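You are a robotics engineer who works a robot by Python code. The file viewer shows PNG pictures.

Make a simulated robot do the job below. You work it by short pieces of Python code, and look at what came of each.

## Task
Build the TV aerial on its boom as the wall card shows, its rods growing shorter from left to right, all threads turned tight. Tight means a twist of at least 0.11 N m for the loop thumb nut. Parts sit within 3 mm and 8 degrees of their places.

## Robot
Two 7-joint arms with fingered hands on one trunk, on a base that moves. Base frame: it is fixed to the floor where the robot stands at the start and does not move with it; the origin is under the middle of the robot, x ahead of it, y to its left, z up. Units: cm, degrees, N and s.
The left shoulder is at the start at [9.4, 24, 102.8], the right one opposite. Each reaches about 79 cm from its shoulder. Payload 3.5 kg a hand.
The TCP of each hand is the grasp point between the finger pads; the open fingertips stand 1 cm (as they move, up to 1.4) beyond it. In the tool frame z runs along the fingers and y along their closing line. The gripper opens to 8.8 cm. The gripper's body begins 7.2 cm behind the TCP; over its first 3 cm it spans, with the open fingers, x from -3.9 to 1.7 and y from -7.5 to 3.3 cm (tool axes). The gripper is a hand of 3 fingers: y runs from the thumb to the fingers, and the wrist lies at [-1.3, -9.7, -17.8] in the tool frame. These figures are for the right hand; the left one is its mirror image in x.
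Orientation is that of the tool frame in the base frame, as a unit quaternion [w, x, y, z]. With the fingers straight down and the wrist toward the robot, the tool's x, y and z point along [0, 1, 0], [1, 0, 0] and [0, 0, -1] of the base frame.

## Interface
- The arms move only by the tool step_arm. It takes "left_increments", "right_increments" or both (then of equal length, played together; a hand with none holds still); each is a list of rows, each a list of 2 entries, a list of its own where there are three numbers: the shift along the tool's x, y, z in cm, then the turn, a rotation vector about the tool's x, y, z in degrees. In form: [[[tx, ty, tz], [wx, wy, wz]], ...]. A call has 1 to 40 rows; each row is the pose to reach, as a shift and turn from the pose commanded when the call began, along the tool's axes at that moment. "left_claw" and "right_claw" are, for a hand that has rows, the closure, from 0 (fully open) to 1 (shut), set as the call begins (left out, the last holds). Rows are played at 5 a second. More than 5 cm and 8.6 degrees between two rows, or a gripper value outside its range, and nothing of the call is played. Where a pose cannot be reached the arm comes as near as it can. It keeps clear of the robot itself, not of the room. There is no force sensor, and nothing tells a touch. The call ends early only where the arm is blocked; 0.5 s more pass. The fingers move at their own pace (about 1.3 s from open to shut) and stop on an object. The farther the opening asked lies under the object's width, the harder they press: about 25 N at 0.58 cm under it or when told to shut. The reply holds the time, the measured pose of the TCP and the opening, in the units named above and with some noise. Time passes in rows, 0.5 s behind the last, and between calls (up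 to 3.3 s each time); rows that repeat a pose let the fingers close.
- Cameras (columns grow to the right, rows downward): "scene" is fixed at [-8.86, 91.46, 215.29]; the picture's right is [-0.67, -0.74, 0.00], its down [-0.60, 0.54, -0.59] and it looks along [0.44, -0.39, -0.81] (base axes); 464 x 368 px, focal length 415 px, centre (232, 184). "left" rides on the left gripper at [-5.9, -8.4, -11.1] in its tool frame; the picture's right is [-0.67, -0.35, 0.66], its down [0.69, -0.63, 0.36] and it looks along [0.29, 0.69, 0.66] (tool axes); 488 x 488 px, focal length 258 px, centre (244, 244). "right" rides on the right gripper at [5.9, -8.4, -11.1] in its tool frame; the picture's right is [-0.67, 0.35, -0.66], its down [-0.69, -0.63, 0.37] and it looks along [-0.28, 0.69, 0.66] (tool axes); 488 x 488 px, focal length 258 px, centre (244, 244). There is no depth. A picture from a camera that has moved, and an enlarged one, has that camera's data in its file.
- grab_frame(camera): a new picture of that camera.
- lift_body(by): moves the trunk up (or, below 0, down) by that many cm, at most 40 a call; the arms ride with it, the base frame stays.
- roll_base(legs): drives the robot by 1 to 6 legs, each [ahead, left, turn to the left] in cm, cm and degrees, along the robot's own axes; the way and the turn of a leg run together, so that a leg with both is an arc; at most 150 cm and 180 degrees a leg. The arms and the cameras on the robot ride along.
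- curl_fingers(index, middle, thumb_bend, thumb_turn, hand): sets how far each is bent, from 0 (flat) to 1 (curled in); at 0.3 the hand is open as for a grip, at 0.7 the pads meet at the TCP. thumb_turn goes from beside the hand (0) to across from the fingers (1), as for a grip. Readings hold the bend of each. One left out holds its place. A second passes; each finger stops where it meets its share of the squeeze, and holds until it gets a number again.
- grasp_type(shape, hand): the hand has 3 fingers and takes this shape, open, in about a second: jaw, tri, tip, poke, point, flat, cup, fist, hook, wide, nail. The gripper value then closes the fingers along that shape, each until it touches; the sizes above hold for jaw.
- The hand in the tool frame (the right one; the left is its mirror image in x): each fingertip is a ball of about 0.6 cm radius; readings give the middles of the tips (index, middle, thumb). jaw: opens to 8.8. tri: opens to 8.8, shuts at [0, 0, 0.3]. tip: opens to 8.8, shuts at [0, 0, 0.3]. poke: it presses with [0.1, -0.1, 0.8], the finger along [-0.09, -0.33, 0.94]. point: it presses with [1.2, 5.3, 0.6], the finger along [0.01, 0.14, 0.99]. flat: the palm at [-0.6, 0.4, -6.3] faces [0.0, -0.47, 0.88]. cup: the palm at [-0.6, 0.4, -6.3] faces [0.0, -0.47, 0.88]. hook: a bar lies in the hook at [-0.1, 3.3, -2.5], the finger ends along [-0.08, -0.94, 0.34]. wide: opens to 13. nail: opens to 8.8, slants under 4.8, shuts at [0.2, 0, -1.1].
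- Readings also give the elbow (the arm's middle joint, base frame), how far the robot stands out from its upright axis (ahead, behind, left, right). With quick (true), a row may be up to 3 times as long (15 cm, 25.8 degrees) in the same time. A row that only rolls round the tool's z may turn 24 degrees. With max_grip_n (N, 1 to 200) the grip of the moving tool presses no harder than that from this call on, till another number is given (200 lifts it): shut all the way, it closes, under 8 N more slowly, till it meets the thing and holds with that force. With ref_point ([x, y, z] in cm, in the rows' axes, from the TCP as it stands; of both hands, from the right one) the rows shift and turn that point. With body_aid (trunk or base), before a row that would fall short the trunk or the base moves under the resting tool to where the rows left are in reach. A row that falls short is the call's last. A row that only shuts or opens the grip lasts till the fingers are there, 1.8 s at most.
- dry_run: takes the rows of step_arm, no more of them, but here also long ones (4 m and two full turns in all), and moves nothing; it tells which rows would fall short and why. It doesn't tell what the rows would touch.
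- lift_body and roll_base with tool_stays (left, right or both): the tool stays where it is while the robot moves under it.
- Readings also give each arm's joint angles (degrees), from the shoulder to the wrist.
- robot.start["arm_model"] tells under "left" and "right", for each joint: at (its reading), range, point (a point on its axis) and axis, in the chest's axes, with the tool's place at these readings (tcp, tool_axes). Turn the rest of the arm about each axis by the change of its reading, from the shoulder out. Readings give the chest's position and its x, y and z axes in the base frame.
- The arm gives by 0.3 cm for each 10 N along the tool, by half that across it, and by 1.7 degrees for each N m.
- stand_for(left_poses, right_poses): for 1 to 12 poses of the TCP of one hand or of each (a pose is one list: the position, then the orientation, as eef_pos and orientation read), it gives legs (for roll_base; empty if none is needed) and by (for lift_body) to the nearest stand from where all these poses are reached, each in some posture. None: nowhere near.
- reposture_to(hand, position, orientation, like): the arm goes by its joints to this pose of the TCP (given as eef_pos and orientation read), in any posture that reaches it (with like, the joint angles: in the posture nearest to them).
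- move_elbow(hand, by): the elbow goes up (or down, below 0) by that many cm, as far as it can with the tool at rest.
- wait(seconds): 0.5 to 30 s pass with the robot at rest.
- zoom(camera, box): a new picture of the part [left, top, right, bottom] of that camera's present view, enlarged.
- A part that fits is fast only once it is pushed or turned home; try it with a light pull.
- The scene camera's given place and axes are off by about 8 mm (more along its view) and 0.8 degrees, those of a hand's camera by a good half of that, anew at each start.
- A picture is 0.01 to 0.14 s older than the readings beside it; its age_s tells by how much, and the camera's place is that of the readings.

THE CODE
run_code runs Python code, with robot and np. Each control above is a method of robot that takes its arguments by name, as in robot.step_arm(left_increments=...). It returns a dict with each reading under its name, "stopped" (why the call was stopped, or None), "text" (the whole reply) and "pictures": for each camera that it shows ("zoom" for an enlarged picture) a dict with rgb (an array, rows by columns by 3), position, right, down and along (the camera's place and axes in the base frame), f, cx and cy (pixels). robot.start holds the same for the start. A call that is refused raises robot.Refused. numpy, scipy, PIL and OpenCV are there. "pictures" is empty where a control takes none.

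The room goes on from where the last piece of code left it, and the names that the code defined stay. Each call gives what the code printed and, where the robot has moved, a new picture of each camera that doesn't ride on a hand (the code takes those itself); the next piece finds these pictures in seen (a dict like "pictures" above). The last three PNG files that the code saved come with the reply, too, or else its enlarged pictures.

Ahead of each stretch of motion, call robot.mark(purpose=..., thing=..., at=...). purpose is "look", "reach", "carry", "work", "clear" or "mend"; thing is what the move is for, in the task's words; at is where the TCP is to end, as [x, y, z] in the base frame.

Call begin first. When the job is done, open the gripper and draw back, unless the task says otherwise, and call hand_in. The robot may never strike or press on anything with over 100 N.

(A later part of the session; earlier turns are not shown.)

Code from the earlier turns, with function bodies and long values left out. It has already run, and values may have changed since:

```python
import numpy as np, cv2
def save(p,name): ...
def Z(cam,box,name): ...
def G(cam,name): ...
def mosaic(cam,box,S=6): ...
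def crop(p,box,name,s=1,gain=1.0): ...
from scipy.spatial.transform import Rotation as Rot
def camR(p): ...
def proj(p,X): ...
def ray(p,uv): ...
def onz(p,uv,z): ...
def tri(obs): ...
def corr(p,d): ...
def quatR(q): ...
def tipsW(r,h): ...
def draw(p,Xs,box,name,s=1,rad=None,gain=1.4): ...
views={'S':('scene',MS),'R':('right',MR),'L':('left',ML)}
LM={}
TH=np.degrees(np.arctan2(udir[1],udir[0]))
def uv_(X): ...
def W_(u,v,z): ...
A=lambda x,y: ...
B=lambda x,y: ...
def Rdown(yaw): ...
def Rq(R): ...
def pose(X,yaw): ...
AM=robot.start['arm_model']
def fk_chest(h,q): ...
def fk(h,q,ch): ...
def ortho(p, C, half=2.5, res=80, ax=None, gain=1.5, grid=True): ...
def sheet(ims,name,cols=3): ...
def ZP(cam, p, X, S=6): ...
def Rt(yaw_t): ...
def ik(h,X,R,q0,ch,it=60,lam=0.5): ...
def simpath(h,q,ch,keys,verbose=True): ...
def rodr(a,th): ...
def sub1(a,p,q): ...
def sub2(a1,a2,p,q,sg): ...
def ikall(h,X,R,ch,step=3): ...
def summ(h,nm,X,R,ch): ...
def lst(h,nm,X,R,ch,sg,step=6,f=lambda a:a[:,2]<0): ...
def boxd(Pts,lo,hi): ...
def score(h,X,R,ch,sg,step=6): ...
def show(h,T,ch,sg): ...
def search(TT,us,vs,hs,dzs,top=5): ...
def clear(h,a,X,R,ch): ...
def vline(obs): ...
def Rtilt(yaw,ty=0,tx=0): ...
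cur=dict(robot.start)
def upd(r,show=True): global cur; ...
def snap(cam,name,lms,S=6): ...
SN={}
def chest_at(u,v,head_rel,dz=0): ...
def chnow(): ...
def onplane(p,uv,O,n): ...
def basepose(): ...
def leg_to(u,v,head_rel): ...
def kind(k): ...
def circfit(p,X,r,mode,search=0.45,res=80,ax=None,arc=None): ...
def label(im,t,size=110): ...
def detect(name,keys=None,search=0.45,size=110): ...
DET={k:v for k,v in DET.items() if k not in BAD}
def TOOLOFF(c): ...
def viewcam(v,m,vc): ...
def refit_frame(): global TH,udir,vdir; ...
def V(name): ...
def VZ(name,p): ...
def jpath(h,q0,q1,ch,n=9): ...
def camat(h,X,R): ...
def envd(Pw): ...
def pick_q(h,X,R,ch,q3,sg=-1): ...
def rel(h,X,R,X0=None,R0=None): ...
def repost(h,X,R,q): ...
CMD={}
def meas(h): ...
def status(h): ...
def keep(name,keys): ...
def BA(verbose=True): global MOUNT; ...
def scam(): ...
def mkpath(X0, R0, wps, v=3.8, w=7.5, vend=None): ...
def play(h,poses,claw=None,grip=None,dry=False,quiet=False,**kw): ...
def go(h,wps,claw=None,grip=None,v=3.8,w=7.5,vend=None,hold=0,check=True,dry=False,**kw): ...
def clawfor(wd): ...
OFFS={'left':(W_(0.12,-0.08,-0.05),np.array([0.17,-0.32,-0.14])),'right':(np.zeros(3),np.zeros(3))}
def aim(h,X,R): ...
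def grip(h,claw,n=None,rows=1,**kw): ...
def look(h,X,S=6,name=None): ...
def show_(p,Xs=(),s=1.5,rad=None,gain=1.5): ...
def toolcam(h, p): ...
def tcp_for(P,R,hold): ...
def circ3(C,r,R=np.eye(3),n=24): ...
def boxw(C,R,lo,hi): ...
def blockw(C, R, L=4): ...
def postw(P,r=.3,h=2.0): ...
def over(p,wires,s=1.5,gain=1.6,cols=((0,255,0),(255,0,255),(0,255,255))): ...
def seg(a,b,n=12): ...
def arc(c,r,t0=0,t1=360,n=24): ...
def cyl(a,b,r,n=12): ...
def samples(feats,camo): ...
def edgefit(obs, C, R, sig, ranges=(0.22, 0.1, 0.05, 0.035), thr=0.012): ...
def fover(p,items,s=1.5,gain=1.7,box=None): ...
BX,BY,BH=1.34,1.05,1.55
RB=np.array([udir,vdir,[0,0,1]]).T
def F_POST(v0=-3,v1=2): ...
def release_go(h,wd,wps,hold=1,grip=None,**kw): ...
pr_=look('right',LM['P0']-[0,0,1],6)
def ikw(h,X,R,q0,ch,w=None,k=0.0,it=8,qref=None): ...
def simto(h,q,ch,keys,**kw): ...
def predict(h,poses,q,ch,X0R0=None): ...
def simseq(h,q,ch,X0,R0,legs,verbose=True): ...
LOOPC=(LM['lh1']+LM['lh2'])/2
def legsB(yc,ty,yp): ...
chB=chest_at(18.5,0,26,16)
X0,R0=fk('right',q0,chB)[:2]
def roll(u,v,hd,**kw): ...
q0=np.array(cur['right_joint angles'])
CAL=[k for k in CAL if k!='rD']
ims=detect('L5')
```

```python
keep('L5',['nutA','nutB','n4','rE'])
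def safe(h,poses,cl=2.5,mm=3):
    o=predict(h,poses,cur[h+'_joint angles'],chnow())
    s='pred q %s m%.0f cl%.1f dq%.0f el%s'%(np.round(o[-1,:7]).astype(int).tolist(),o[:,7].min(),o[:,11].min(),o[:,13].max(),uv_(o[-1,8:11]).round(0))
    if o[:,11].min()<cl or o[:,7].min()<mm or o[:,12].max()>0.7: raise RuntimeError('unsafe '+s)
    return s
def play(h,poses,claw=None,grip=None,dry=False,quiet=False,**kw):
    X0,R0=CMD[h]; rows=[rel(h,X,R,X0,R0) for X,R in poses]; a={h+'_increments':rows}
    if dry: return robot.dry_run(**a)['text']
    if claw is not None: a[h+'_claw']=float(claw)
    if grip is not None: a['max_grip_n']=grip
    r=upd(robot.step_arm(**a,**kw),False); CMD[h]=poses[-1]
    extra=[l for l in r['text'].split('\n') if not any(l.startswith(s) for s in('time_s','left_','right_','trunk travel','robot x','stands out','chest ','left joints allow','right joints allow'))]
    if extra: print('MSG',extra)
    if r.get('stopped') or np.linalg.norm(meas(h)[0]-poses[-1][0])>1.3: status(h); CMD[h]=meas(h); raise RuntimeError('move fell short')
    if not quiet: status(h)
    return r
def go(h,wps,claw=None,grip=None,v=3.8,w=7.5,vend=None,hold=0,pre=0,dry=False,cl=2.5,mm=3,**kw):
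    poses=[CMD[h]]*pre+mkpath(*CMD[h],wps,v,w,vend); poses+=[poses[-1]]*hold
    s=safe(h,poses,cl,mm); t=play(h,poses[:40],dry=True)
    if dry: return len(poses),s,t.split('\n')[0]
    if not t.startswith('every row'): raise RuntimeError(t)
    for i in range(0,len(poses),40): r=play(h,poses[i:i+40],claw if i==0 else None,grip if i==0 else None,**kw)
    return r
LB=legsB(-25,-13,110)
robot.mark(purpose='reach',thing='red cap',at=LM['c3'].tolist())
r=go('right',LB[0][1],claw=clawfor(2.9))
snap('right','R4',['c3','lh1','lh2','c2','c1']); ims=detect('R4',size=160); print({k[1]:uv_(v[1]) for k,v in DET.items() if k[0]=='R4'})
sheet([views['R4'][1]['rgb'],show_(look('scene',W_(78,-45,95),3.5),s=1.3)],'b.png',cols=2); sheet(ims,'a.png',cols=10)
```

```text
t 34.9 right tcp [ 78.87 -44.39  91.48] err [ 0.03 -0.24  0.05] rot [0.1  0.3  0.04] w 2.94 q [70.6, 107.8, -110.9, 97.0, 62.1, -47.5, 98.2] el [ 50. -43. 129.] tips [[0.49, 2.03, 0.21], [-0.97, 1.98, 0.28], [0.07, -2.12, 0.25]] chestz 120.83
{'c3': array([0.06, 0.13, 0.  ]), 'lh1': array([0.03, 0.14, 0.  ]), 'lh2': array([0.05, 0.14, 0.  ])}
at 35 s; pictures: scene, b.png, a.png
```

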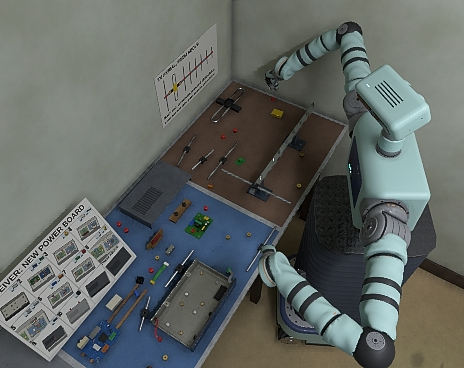

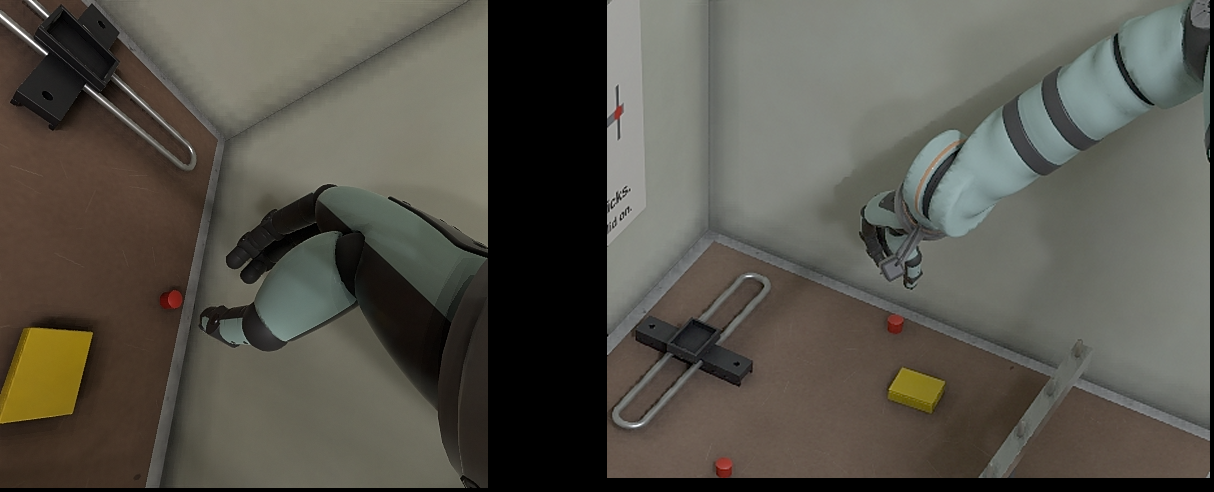

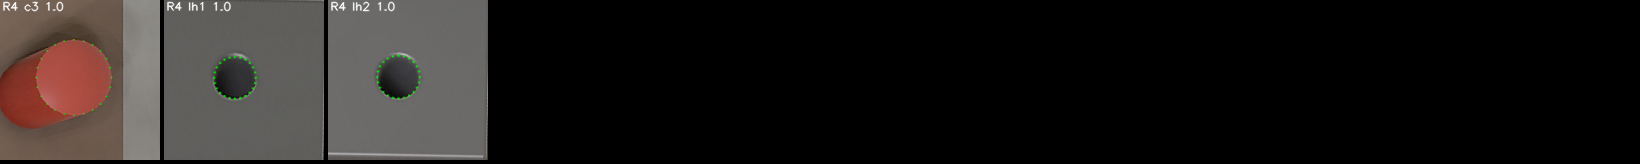

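```python
sd=BA(verbose=['R4','L5','L4']); 
for k in ['P0','c3','lh1','lh2','nutA']: print(k,uv_(LM[k]),sd[k])
lidc=W_(73.4,-40.6,81.4)
pLid=ZP('right',V('R4'),lidc,3.2); pLid=VZ('R4',pLid)
LOOPC=(LM['lh1']+LM['lh2'])/2; pLoop=VZ('R4',ZP('right',V('R4'),LOOPC,3))
sheet([show_(pLid),show_(pLoop,gain=2.0)],'a.png',cols=2)
Rc=Rtilt(-25,-13); HC=np.array([-0.2,0,0.27]); Xg=LM['c3']-[0,0,0.47]-Rc@HC
Xm,Rm=meas('right'); OFFS['right']=((Xm-CMD['right'][0])*0.7,np.array([.1,.2,0]))
r=go('right',[aim('right',Xg+W_(0,0.3,4),Rc)+(2,),aim('right',Xg,Rc)],v=2.4)
pb=look('right',LM['c3'],5); Y,R_r,ok,th=circfit(pb,LM['c3'],0.79,'red'); print(uv_(Y-LM['c3']),R_r,ok,[uv_(t) for t in tipsW(cur,'right')])
sheet([show_(pb,tipsW(cur,'right'),rad=.55),show_(look('scene',LM['c3']+[0,0,3],6))],'b.png',cols=2)
```

```text
scene [-0.08  0.16 -0.53  0.37 -0.12 -0.42] +- [0.16 0.16 0.22 0.03 0.05 0.06]
left [-0.09  0.23  0.28  0.18 -0.29 -0.02] +- [0.13 0.1  0.15 0.07 0.06 0.07]
right [ 0.25  0.27  0.06  0.09  0.33 -0.23] +- [0.15 0.07 0.14 0.07 0.07 0.07]
L4 2 rms/sig 0.04 worst bolt1 [0.06 0.04] [ 0.03 -0.01  0.03  0.    0.01  0.03]
L5 4 rms/sig 0.22 worst nutB [-0.15  0.43] [ 0.03  0.    0.01  0.07 -0.05 -0.04]
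R4 3 rms/sig 0.11 worst lh2 [0.16 0.09] [ 0.03  0.03  0.    0.03 -0.    0.03]
P0 [58.93  6.7  91.02] [0.05 0.05 0.2 ]
c3 [ 79.88 -48.17  81.33] [0.08 0.08 0.21]
lh1 [100.85 -33.65  81.6 ] [0.08 0.08 0.21]
lh2 [ 90.46 -33.44  81.61] [0.07 0.07 0.21]
nutA [ 52.73 -23.48  81.42] [0.05 0.05 0.21]
t 36.7 right tcp [ 79.89 -47.87  81.22] err [-0.08 -0.1   0.17] rot [-0.12  0.19  0.23] w 2.93 q [55.1, 91.2, -112.1, 77.2, 48.4, -31.2, 110.4] el [ 55. -40. 122.] tips [[0.49, 2.03, 0.21], [-0.97, 1.98, 0.28], [0.07, -2.12, 0.25]] chestz 120.84
[0.04 0.18 0.  ] 0.789155119303856 0.9722222222222222 [array([ 81.91, -48.35,  80.91]), array([ 81.25, -49.63,  81.17]), array([ 77.97, -46.96,  80.95])]
at 37 s; pictures: scene, a.png, b.png
```

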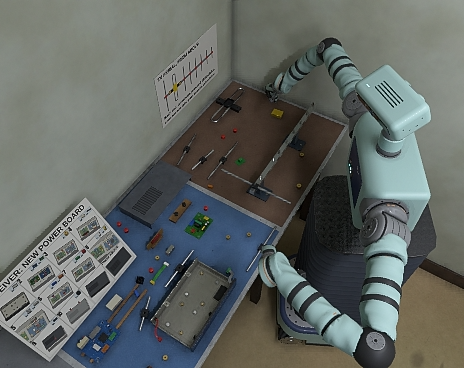

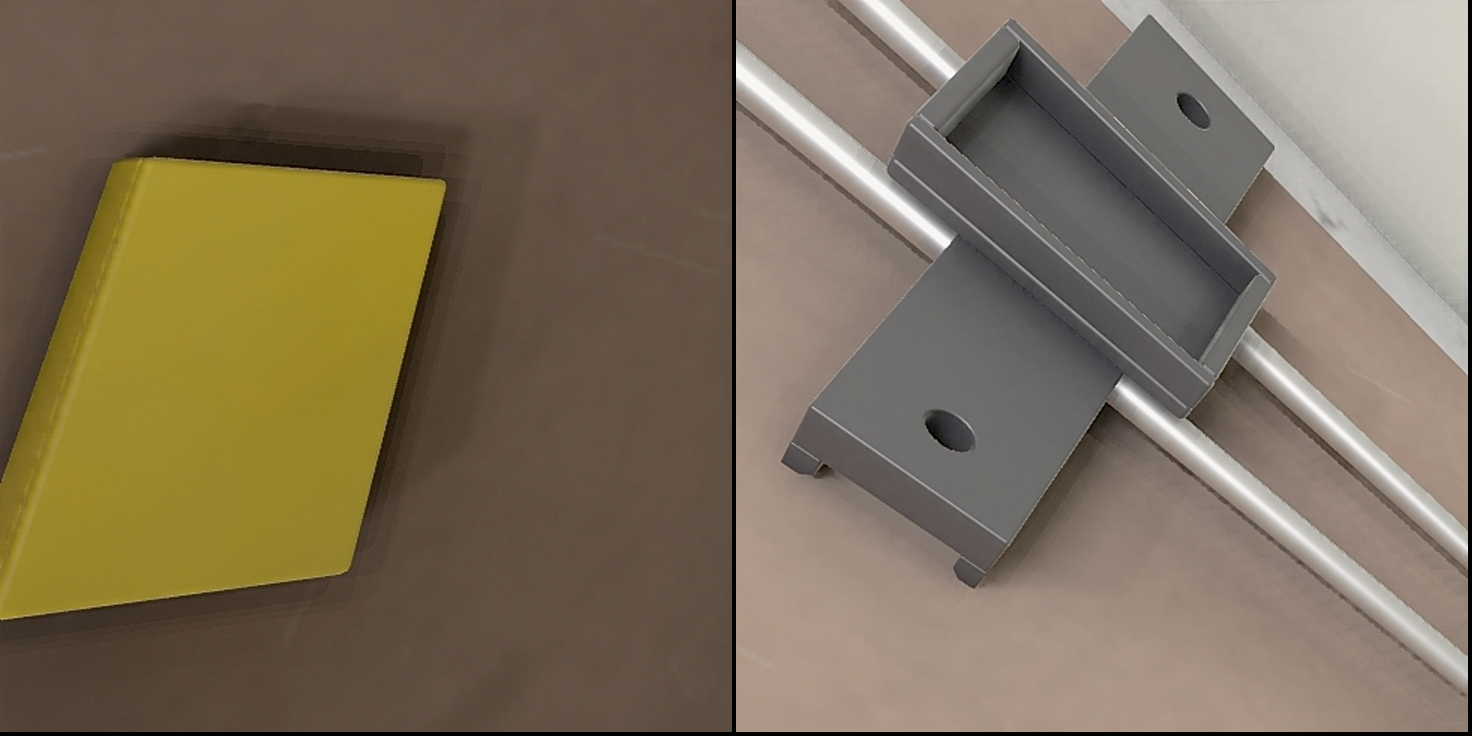

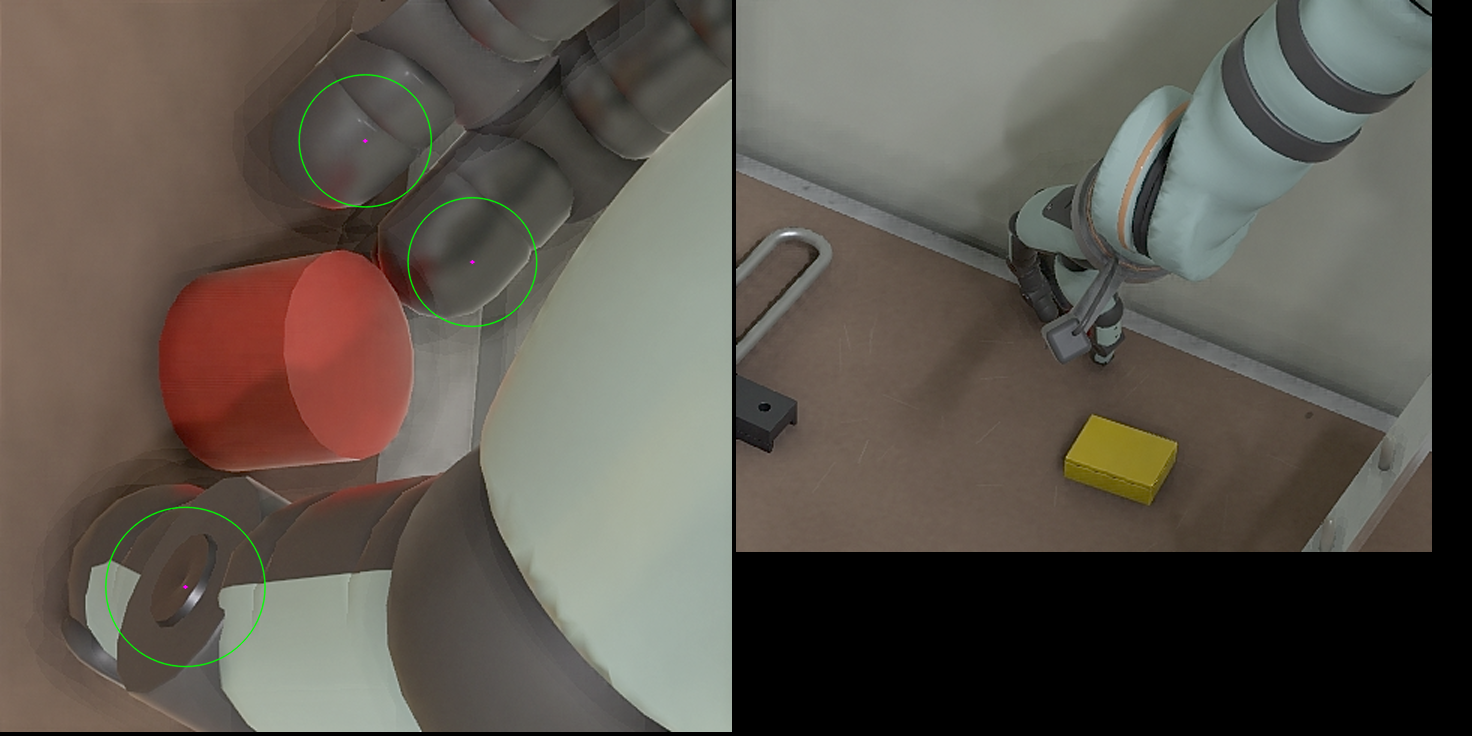

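```python
X0,R0=CMD['right']
r=play('right',[(X0+W_(0.03,0.1,-0.15),R0)],claw=1.0,grip=12,quiet=True); status('right')
if cur['right_gripper_width']>1.7: r=grip('right',1.0,12)
CH=1.28
F_CAP=[arc((0,0,0),.79,n=36),cyl((0,0,-.15),(0,0,-CH+.1),.79,6),arc((0,0,-CH),.79,n=36)]
pb=look('right',LM['c3']-[0,0,.5],6)
Cc,Rcap,x,q_=edgefit([(pb,F_CAP)],LM['c3'],RB,[.2,.2,.1,3,3,.01]); print(x,q_,uv_(Cc))
sheet([fover(pb,[(F_CAP,Cc,Rcap)])],'a.png',cols=1)
```

```text
t 37.3 right tcp [ 79.95 -48.    81.12] err [-0.05 -0.32  0.22] rot [-0.45  0.22  0.18] w 2.18 q [55.0, 91.1, -111.9, 77.1, 48.1, -31.5, 110.9] el [ 55. -40. 122.] tips [[0.35, 1.9, 0.33], [-0.89, 1.36, 0.38], [-0.01, -1.51, 0.19]] chestz 120.83
t 38.0 right tcp [ 80.   -47.91  81.3 ] err [ 0.   -0.23  0.4 ] rot [-0.68  0.16  0.37] w 1.36 q [55.0, 91.2, -111.8, 77.1, 47.9, -31.6, 111.0] el [ 55. -40. 122.] tips [[0.49, 1.48, 0.47], [-0.99, 1.14, 0.29], [0.09, -1.45, 0.28]] chestz 120.83
[-0.02  0.22  0.09 -3.71 -0.31  0.  ] 0.6428571428571429 [ 79.86 -47.95  81.42]
at 38 s; pictures: scene, a.png
```

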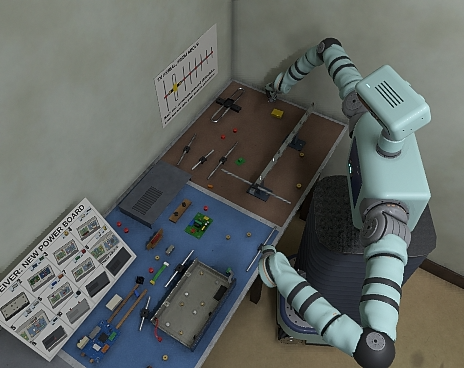

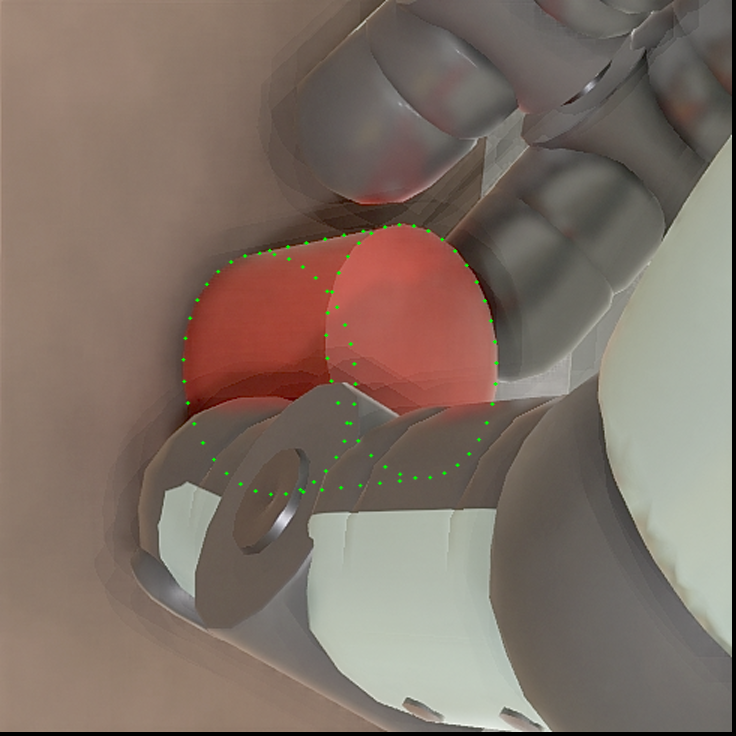

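```python
X0,R0=CMD['right']
r=play('right',[(X0+[0,0,.3],R0),(X0+[0,0,.45],R0),(X0+[0,0,.45],R0)])
pR4=VZ('R4',SN['R4']['c3'])
for CH in(1.25,1.3,1.35,1.4,1.45):
    F_CAP=[arc((0,0,0),.79,n=36),cyl((0,0,-.15),(0,0,-CH+.1),.79,6),arc((0,0,-CH),.79,n=36)]
    print(CH,edgefit([(pR4,F_CAP)],LM['c3'],RB,[.2,.2,.001,5,5,.01])[2:])
pb=look('right',LM['c3']-[0,0,.5],6)
sheet([show_(pb,tipsW(cur,'right'),rad=.55),show_(pR4)],'a.png',cols=2)
```

```text
t 39.1 right tcp [ 79.94 -47.85  81.25] err [-0.06 -0.17 -0.1 ] rot [-0.05  0.11  0.14] w 0.95 q [55.5, 91.7, -112.0, 77.8, 48.9, -31.6, 109.9] el [ 55. -40. 122.] tips [[0.56, 0.29, 0.2], [-0.98, 1.15, 0.3], [0.0, -1.1, 0.19]] chestz 120.77
1.25 (array([-0.  ,  0.  ,  0.  ,  0.48,  0.11, -0.  ]), np.float64(0.9047619047619048))
1.3 (array([ 0.  , -0.  ,  0.  , -0.55, -0.36,  0.  ]), np.float64(0.8452380952380952))
1.35 (array([ 0.  , -0.01, -0.  , -1.5 , -0.7 ,  0.  ]), np.float64(0.8452380952380952))
1.4 (array([ 0.01, -0.02,  0.  , -3.19, -1.24,  0.  ]), np.float64(0.7738095238095238))
1.45 (array([ 0.01, -0.03, -0.  , -4.07, -1.63, -0.  ]), np.float64(0.7261904761904762))
at 39 s; pictures: scene, a.png
```

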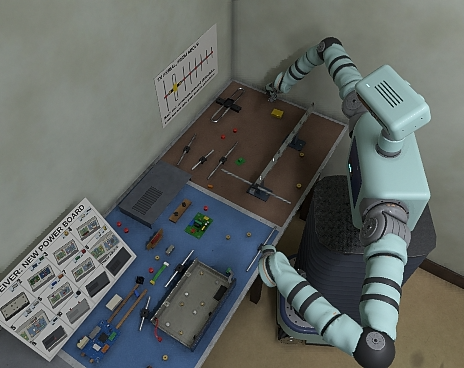

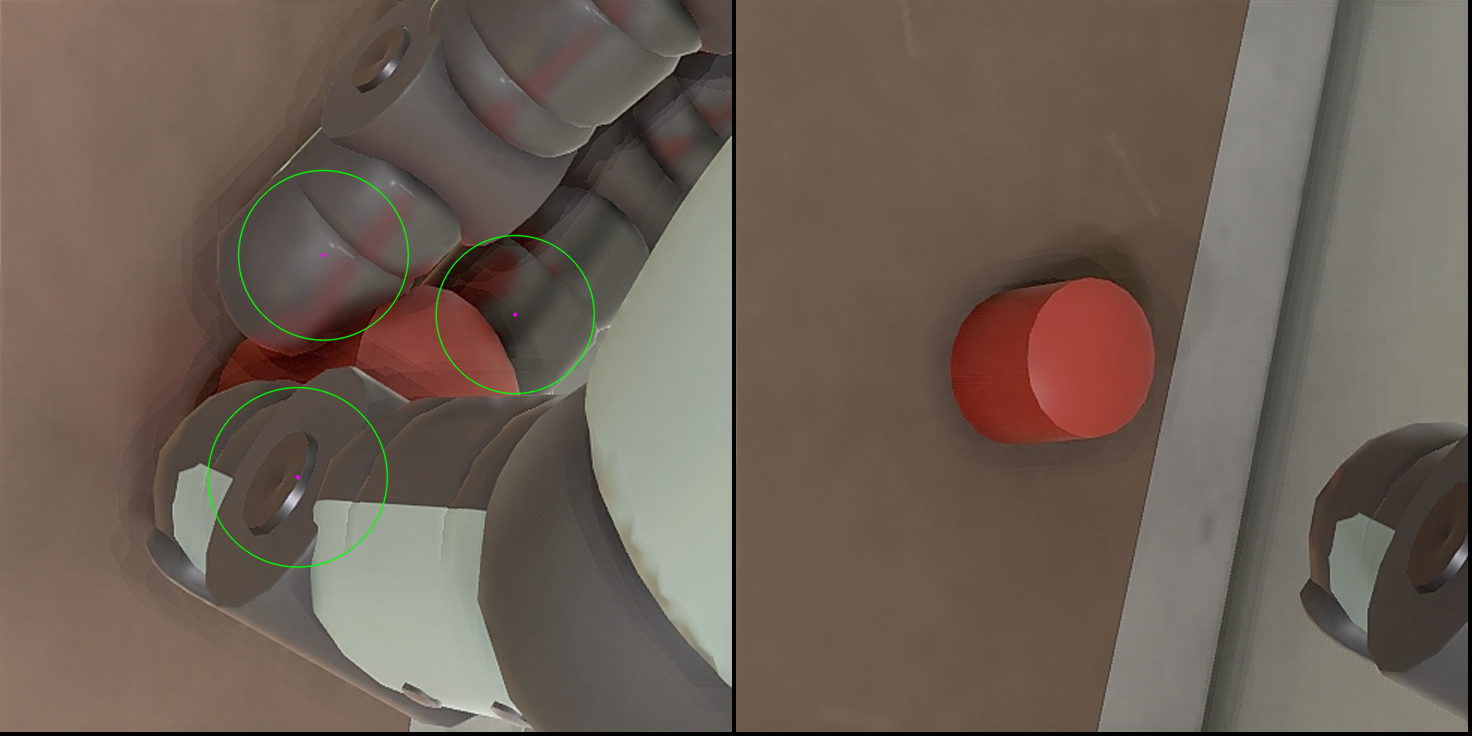

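```python
CH=1.27
F_CAP=[arc((0,0,0),.79,n=36),cyl((0,0,-.15),(0,0,-CH+.1),.79,6),arc((0,0,-CH),.79,n=36)]
robot.mark(purpose='mend',thing='red cap',at=LM['c3'].tolist())
r=grip('right',clawfor(2.9),rows=2)
pb=look('right',LM['c3']-[0,0,.5],5); Y,R_r,ok,th=circfit(pb,LM['c3']+W_(0,-.3,0),0.79,'red',search=0.8); print(uv_(Y-LM['c3']),R_r,ok)
Cc,Rcap,x,q_=edgefit([(pb,F_CAP)],Y,RB,[.2,.2,.01,3,3,.01]); print(x,q_,uv_(Cc))
Xm,Rm=meas('right'); print('cap top in tool',(Cc-Xm)@Rm,'mid',(Cc-[0,0,.4]-Xm)@Rm)
sheet([fover(pb,[(F_CAP,Cc,Rcap)])],'a.png',cols=1)
```

```text
t 40.6 right tcp [ 79.95 -47.85  81.24] err [-0.05 -0.18 -0.11] rot [-0.06  0.1   0.06] w 2.83 q [55.5, 91.7, -112.0, 77.8, 48.9, -31.6, 109.9] el [ 55. -40. 122.] tips [[0.52, 2.01, 0.28], [-1.07, 1.99, 0.28], [-0.02, -2.01, 0.29]] chestz 120.77
[-0.4  0.   0. ] 0.7834095432954473 0.8194444444444444
[-0.   -0.01 -0.   -0.18 -0.05  0.  ] 0.7023809523809523 [ 79.47 -48.19  81.33]
cap top in tool [-0.51 -0.29  0.02] mid [-0.42 -0.29  0.41]
at 41 s; pictures: scene, a.png
```

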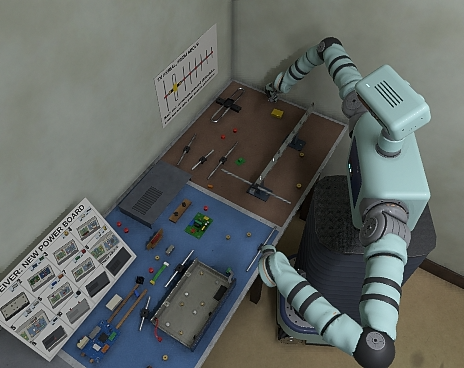

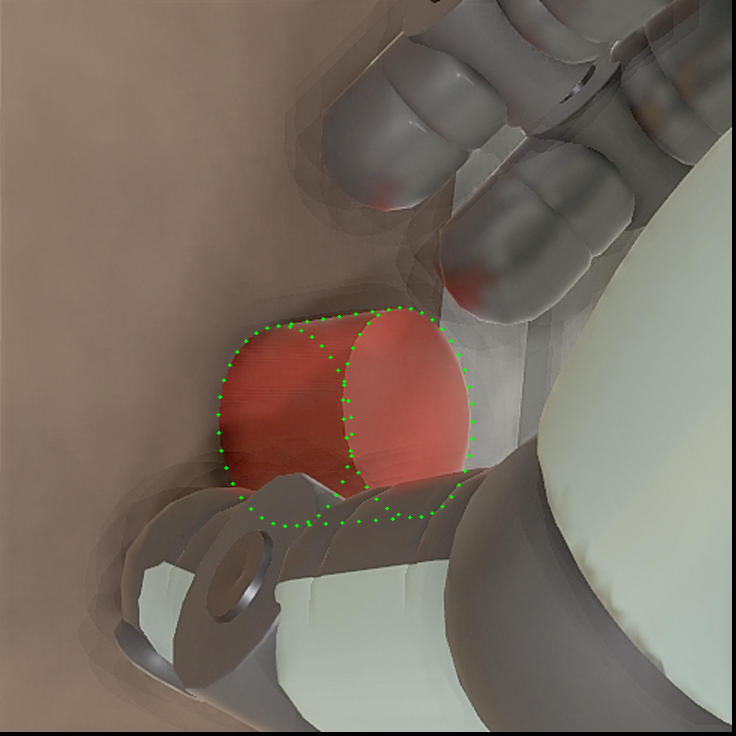

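```python
EXTRA=lambda X,m,vc: np.array([(X['rA'][2]-81.84)/0.06])
sd=BA(verbose=['R4','R3','L3'])
for k in ['P0','c3','lh1','nutA']: print(k,uv_(LM[k]),sd[k])
ZT=LM['c3'][2]-CH; print('table',ZT)
pb=look('right',LM['c3']-[0,0,.5],5); Y,R_r,ok,th=circfit(pb,LM['c3']+W_(-.4,0,0),0.79,'red',search=0.5)
Xm,Rm=meas('right'); c=(Y-[0,0,.55]-Xm)@Rm; print('cap in tool',c)
d=Rm@(c-[-0.22,0,c[2]]); d[2]=0.1; X0,R0=CMD['right']; print(uv_(d))
r=play('right',[(X0+d,R0)],quiet=True)
r=grip('right',clawfor(0.95),15,rows=2)
pb=look('right',LM['c3']-[0,0,.5],6)
Cc,Rcap,x,q_=edgefit([(pb,F_CAP)],Y,RB,[.2,.2,.03,3,3,.01]); print(x,q_,uv_(Cc)); Xm,Rm=meas('right'); print((Cc-[0,0,.55]-Xm)@Rm)
sheet([fover(pb,[(F_CAP,Cc,Rcap)]),show_(pb,tipsW(cur,'right'),rad=.55)],'a.png',cols=2)
```

```text
scene [-0.04  0.03 -0.69  0.36 -0.13 -0.43] +- [0.15 0.11 0.18 0.03 0.05 0.06]
left [-0.21  0.14  0.13  0.17 -0.3  -0.02] +- [0.06 0.06 0.07 0.07 0.06 0.07]
right [ 0.4   0.22 -0.08  0.1   0.33 -0.23] +- [0.07 0.05 0.06 0.07 0.07 0.07]
L3 6 rms/sig 0.27 worst bolt1 [0.42 0.32] [-0.12  0.02 -0.1   0.01  0.   -0.04]
R3 13 rms/sig 0.23 worst lh2 [ 0.36 -0.39] [ 0.01  0.01 -0.01  0.04  0.02 -0.05]
R4 3 rms/sig 0.11 worst lh2 [0.17 0.09] [ 0.04  0.05  0.    0.03 -0.    0.03]
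P0 [58.91  6.68 91.23] [0.05 0.05 0.06]
c3 [ 79.86 -48.17  81.55] [0.08 0.08 0.06]
lh1 [100.82 -33.66  81.82] [0.08 0.08 0.06]
nutA [ 52.71 -23.49  81.63] [0.05 0.05 0.06]
table 80.27790388662903
cap in tool [-0.4  -0.31  0.34]
[-0.36 -0.02  0.1 ]
t 42.6 right tcp [ 79.61 -47.89  81.44] err [-0.03 -0.17 -0.01] rot [-0.06  0.1   0.06] w 0.95 q [55.2, 92.3, -111.7, 78.9, 47.9, -32.1, 110.8] el [ 55. -41. 123.] tips [[0.5, 0.79, 0.31], [-0.83, 1.31, 0.28], [0.07, -1.02, 0.26]] chestz 120.77
[-0.05 -0.15 -0.    2.2   0.58  0.  ] 0.5833333333333334 [ 79.41 -48.3   81.55]
[-0.34 -0.    0.53]
at 43 s; pictures: scene, a.png
```

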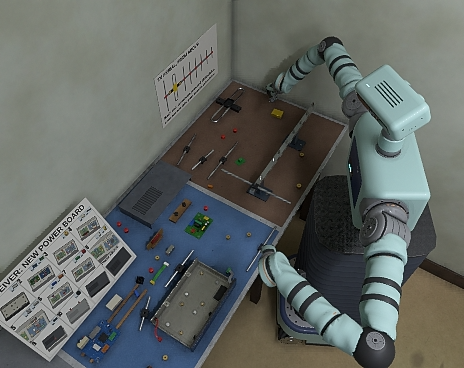

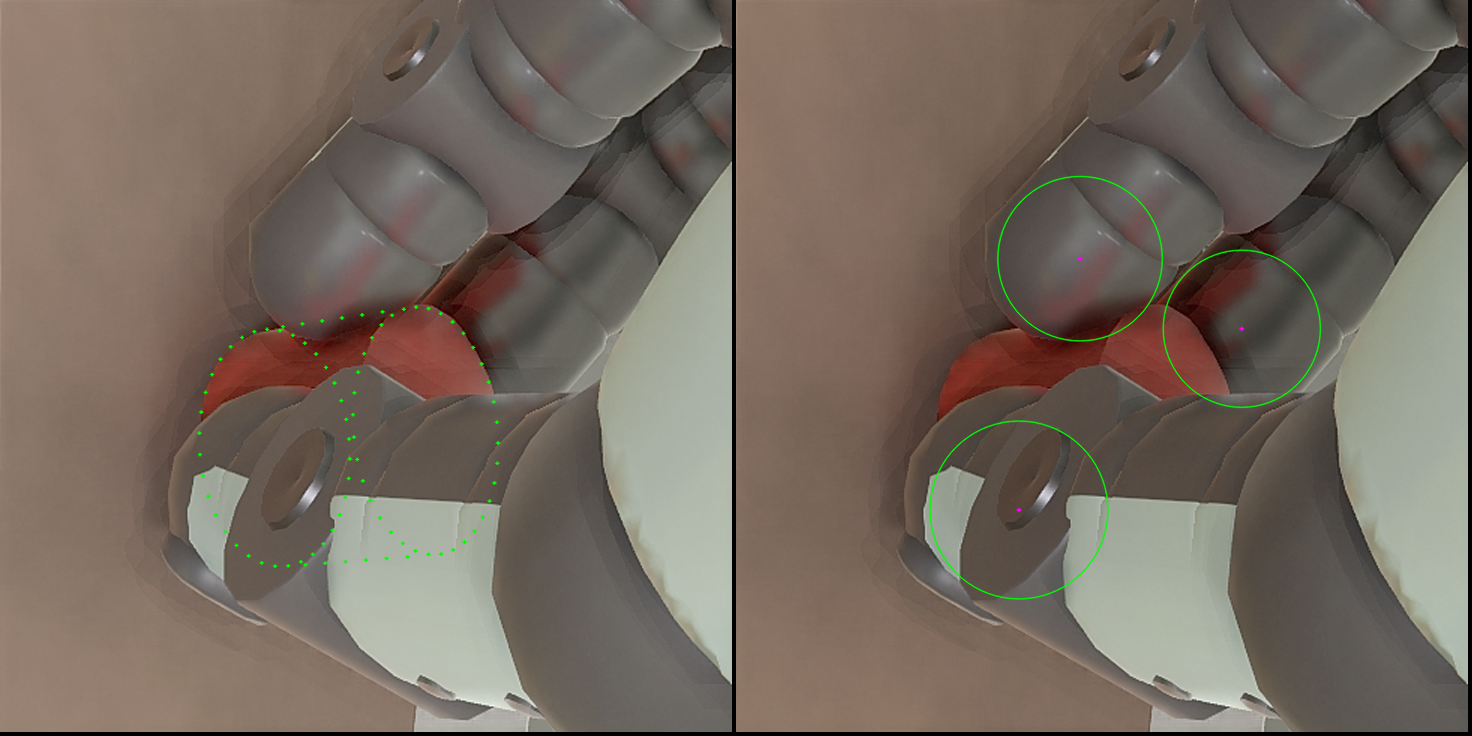

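```python
Xm,Rm=meas('right'); HOLD=(Cc-Xm)@Rm; HROT=Rm.T@RB; print(HOLD)
Rp=Rtilt(110,-13); Xt=tcp_for(LM['P0']+[0,0,0.6+CH],Rp,HOLD)
X0,R0=CMD['right']
robot.mark(purpose='carry',thing='red cap',at=(Xt-[0,0,1.6]).tolist())
r=go('right',[(X0+W_(0,0.3,3),R0,1.5),(X0+W_(0,3.5,12),R0,5),(W_(80,-12,99),Rtilt(42,-13),12),aim('right',Xt+[0,0,4],Rp)+(3,),aim('right',Xt,Rp)])
Xm,Rm=meas('right'); Hc=Xm+Rm@HOLD
pb=look('right',Hc-[0,0,1.3],4.5); pl=look('left',Hc-[0,0,1.3],6); ps=look('scene',Hc-[0,0,1.3],6)
Cc,Rcap,x,q_=edgefit([(pb,F_CAP)],Hc,Rm@HROT,[.2,.2,.03,3,3,.01]); print(x,q_,uv_(Cc),uv_(Rcap[:,2]))
sheet([fover(p,[(F_CAP,Cc,Rcap),([arc((0,0,0),.14,n=8),arc((0,0,-1),.3,n=12)],LM['P0'],RB)]) for p in(pb,pl,ps)],'a.png',cols=2)
```

```text
[-0.47 -0.   -0.  ]
t 48.5 right tcp [58.44  6.55 92.93] err [-0.02 -0.14 -0.03] rot [ 0.08 -0.02  0.16] w 0.94 q [82.9, 71.1, -100.7, 129.4, 64.1, -29.1, 13.1] el [ 63. -29. 125.] tips [[0.49, 0.91, 0.33], [-0.83, 1.31, 0.28], [0.11, -1.12, 0.3]] chestz 121.01
[-0.13 -0.15  0.    0.25  1.78  0.  ] 0.6666666666666666 [59.07  6.72 93.04] [-0.02  0.03  1.  ]
at 49 s; pictures: scene, a.png
```

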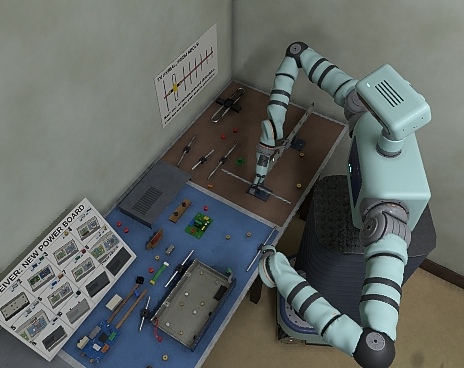

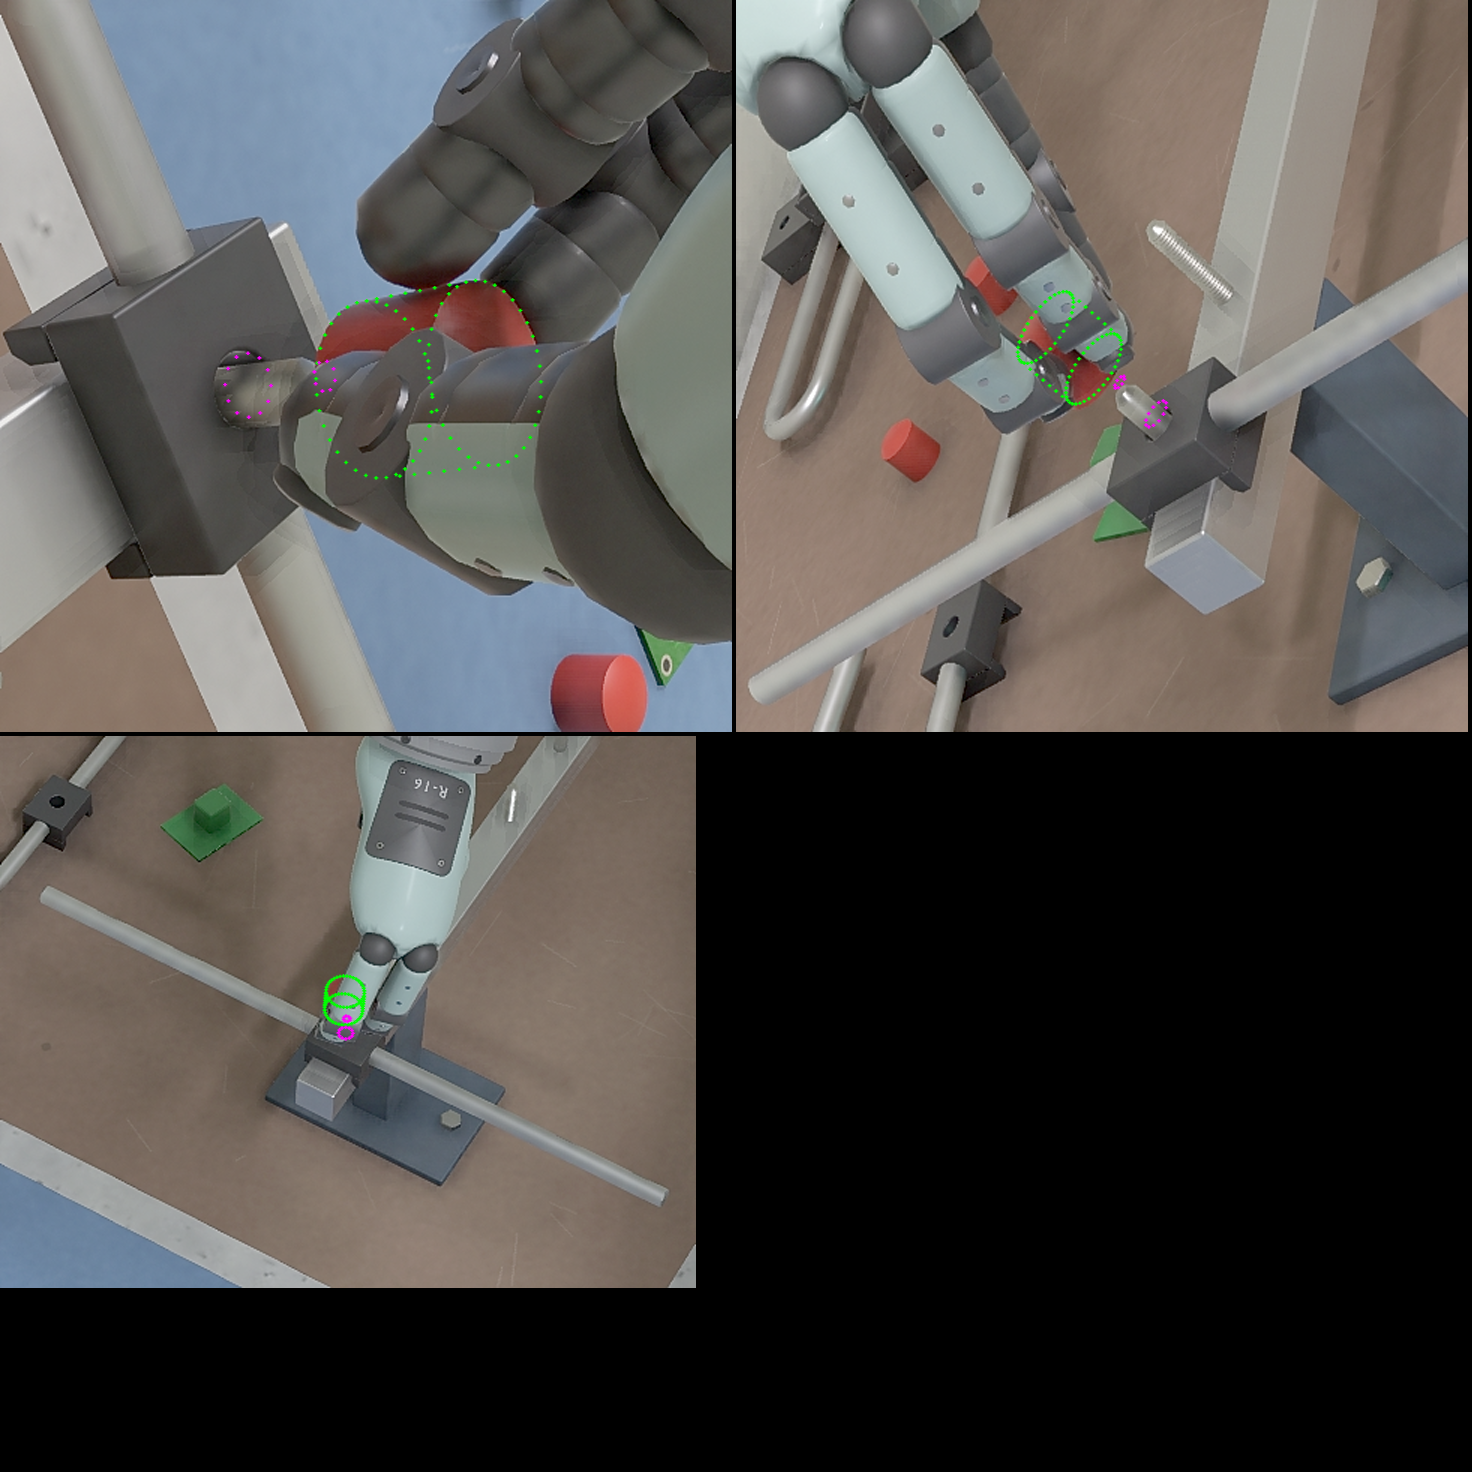

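```python
def F_BLK(rods=True,hole=True): # seated block, z up, origin at the hole's top centre
    f=[seg((-BX,-BY,0),(-BX,BY,0),12),seg((BX,-BY,0),(BX,BY,0),12),seg((-BX,BY,0),(BX,BY,0),14),seg((-BX,-BY,0),(BX,-BY,0),14)]
    if hole: f+=[arc((0,0,0),.365,n=16)]
    if rods: f+=[cyl((-2.1,0,-.5),(-4.5,0,-.5),.4,6),cyl((2.1,0,-.5),(4.5,0,-.5),.4,6)]
    return f
F_TIP=[arc((0,0,0),.14,n=16),cyl((0,0,-.35),(0,0,-.8),.3,5)]
Cp,_,x,q_=edgefit([(pr_,F_TIP)],LM['P0']-[0,0,.12],RB,[.1,.1,.005,.01,.01,.01],ranges=(.12,.06,.035)); print('tip',x,q_)
Cb,Rb,x,q_=edgefit([(pr_,F_BLK())],Cp-[0,0,1.0],RB,[.1,.1,.05,.01,.01,3]); print('block rel tip',x,q_)
BREL=Cb-Cp; BROT=Rb
ims=[fover(pr_,[(F_BLK(),Cb,Rb),(F_TIP,Cp,RB)])]
C1,_,x,q_=edgefit([(pb,F_BLK())],LM['P0']+BREL,BROT,[.15,.15,.005,.01,.01,.2]); print('R block',x,q_); Pr=C1-BREL
Cp2,_,x,q_=edgefit([(pb,[cyl((0,0,-.35),(0,0,-.9),.3,8)])],Pr,RB,[.1,.1,.005,.01,.01,.01],ranges=(.1,.06,.035)); print('R post',x,q_)
ims.append(fover(pb,[(F_BLK(),C1,BROT),(F_TIP,Pr,RB),(F_CAP,Cc,Rcap)]))
print('R: cap bottom - post',uv_(Cc-Rcap[:,2]*CH-Pr))
C2,_,x,q_=edgefit([(pl,F_BLK(hole=False))],LM['P0']+BREL,BROT,[.15,.15,.15,.01,.01,.2]); print('L block',x,q_)
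pl2=dict(pl); pl2['position']=pl['position']-(C2-BREL-Pr)
im=fover(pl2,[(F_BLK(),C1,BROT),(F_TIP,Pr,RB),(F_CAP,Cc,Rcap)],s=4); c=(proj(pl2,Pr)*4).astype(int); ims.append(im[c[1]-366:c[1]+366,c[0]-366:c[0]+366])
sheet(ims[1:],'a.png',cols=2)
```

```text
tip [-0.06  0.03  0.    0.   -0.    0.  ] 0.9230769230769231
block rel tip [-0.08  0.05  0.03  0.   -0.   -0.29] 0.6956521739130435
R block [ 0.05 -0.14 -0.    0.    0.   -0.03] 0.8043478260869565
R post [ 0.01  0.01 -0.    0.    0.   -0.  ] 1.0
R: cap bottom - post [0.13 0.15 0.54]
L block [ 0.06  0.12 -0.16 -0.    0.    0.13] 0.7894736842105263
at 49 s; pictures: a.png
```

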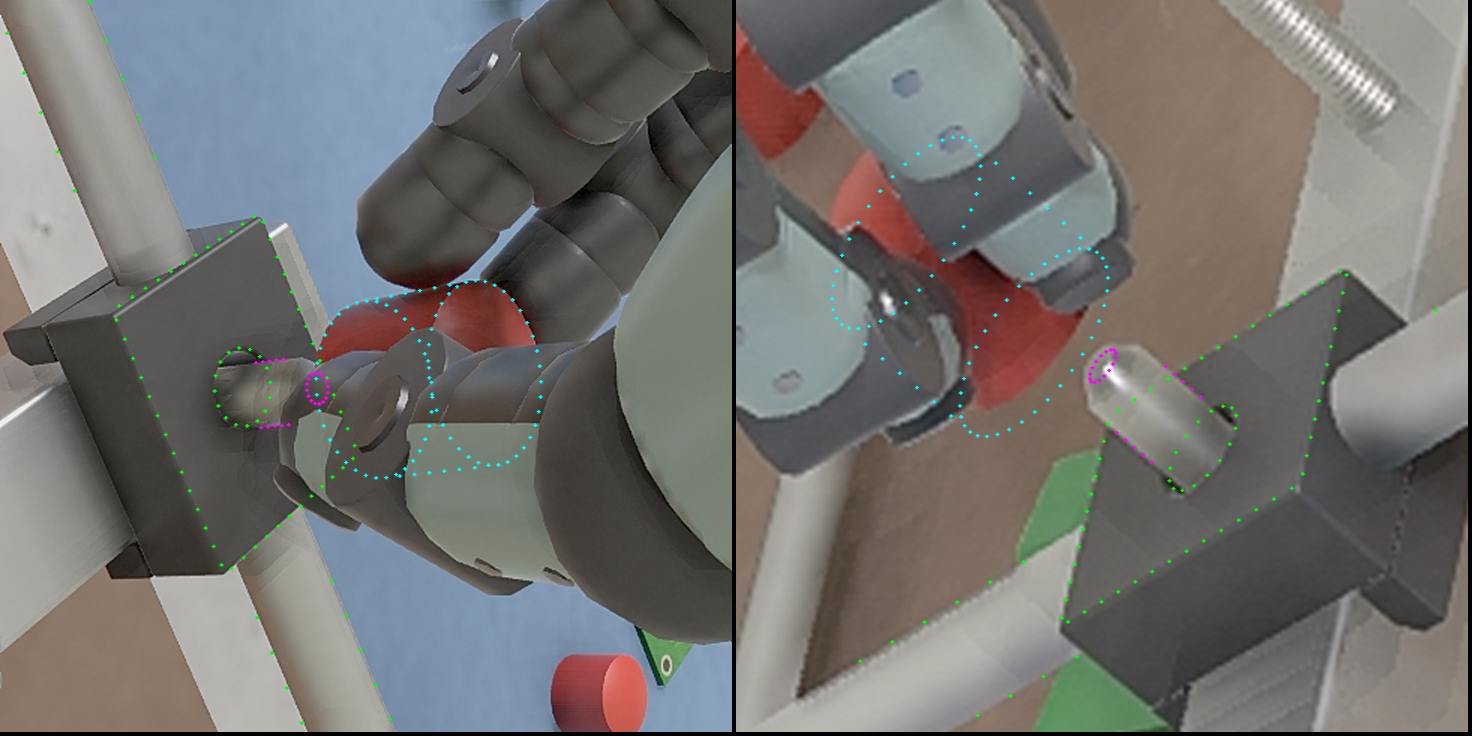

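```python
def redimg(p):
    a=np.asarray(p['rgb']).astype(np.float32); m=np.clip((a[...,0]/(a[...,1]+a[...,2]+8)-0.75)/0.3,0,1)
    q=dict(p); q['rgb']=np.stack([20+m*200,20+m*a[...,0]*0.6,20+m*a[...,1]],-1); return q
Cc2,Rcap2,x,q_=edgefit([(redimg(pb),F_CAP),(redimg(pl2),F_CAP)],Cc+W_(-.06,-.08,.1),Rcap,[.2,.2,.2,2,2,.01]); print(x,q_,uv_(Rcap2[:,2]))
print('cap bottom - post',uv_(Cc2-Rcap2[:,2]*CH-Pr))
im=fover(pl2,[(F_CAP,Cc2,Rcap2),(F_TIP,Pr,RB)],s=4); c=(proj(pl2,Pr)*4).astype(int)
sheet([fover(pb,[(F_CAP,Cc2,Rcap2),(F_TIP,Pr,RB)]),im[c[1]-366:c[1]+366,c[0]-366:c[0]+366]],'a.png',cols=2)
```

```text
[-0.05  0.03  0.   -0.37 -2.66 -0.  ] 0.26785714285714285 [ 0.01 -0.01  1.  ]
cap bottom - post [0.05 0.06 0.65]
at 49 s; pictures: a.png
```

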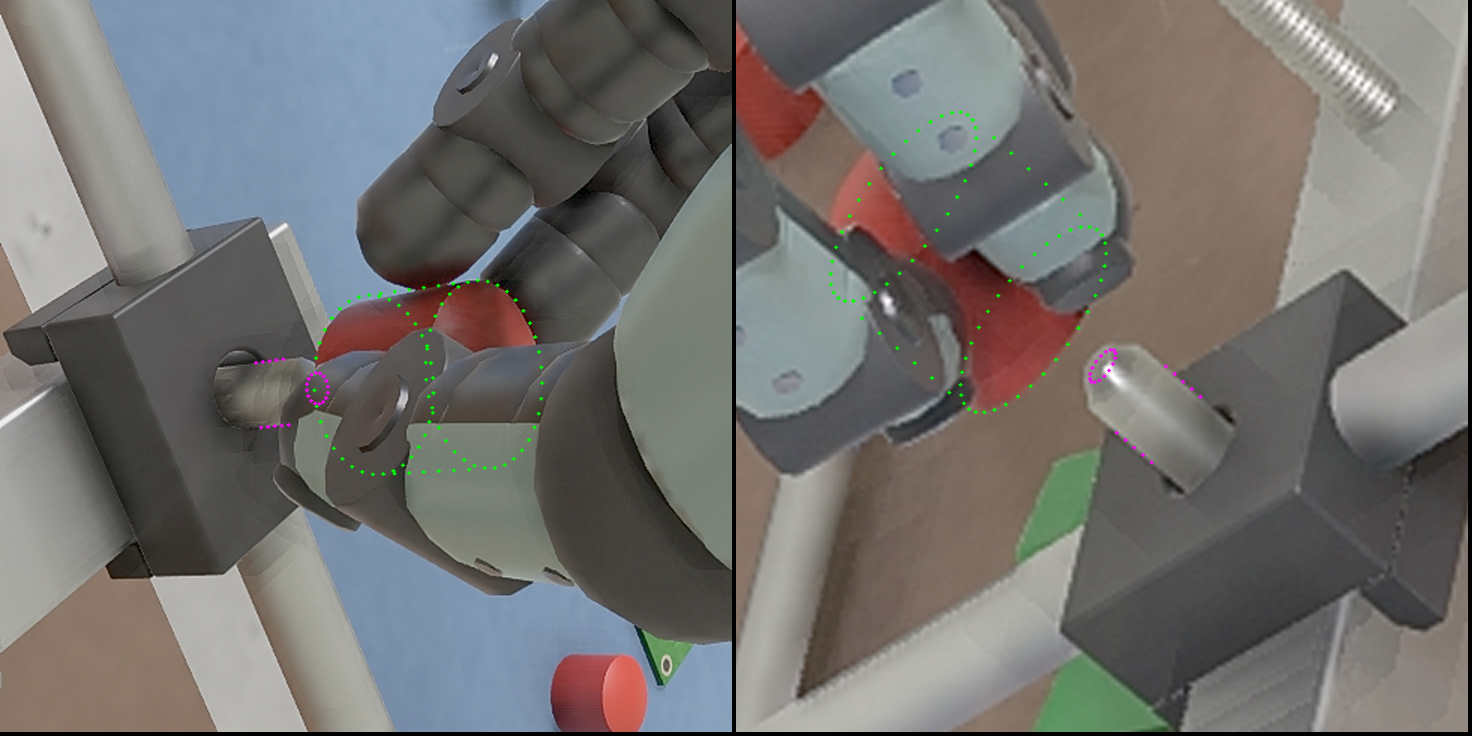

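```python
X0,R0=CMD['right']; d=W_(-0.03,-0.08,0)
robot.mark(purpose='work',thing='red cap',at=(X0+[0,0,-1.65]).tolist())
r=play('right',[(X0+d+[0,0,-z],R0) for z in(.3,.7,1.05,1.35,1.65)])
def bigview(p,X,items=(),s=4,half=366):
    im=fover(p,list(items),s=s) if items else show_(p,s=s); c=(proj(p,X)*s).astype(int); return im[max(c[1]-half,0):c[1]+half,max(c[0]-half,0):c[0]+half]
Hc=LM['P0']+[0,0,.3]
pb=look('right',Hc-[0,0,1.0],5); pl=look('left',Hc-[0,0,1.0],6)
sheet([show_(pb),bigview(pl,Hc-[0,0,1])],'a.png',cols=2)
```

```text
t 50.0 right tcp [58.33  6.52 91.32] err [-0.11 -0.1   0.01] rot [ 0.08 -0.02  0.16] w 0.94 q [79.9, 69.8, -100.0, 128.1, 60.8, -28.9, 14.0] el [ 63. -29. 123.] tips [[0.49, 0.91, 0.33], [-0.83, 1.31, 0.28], [0.11, -1.12, 0.3]] chestz 121.01
at 50 s; pictures: scene, a.png
```

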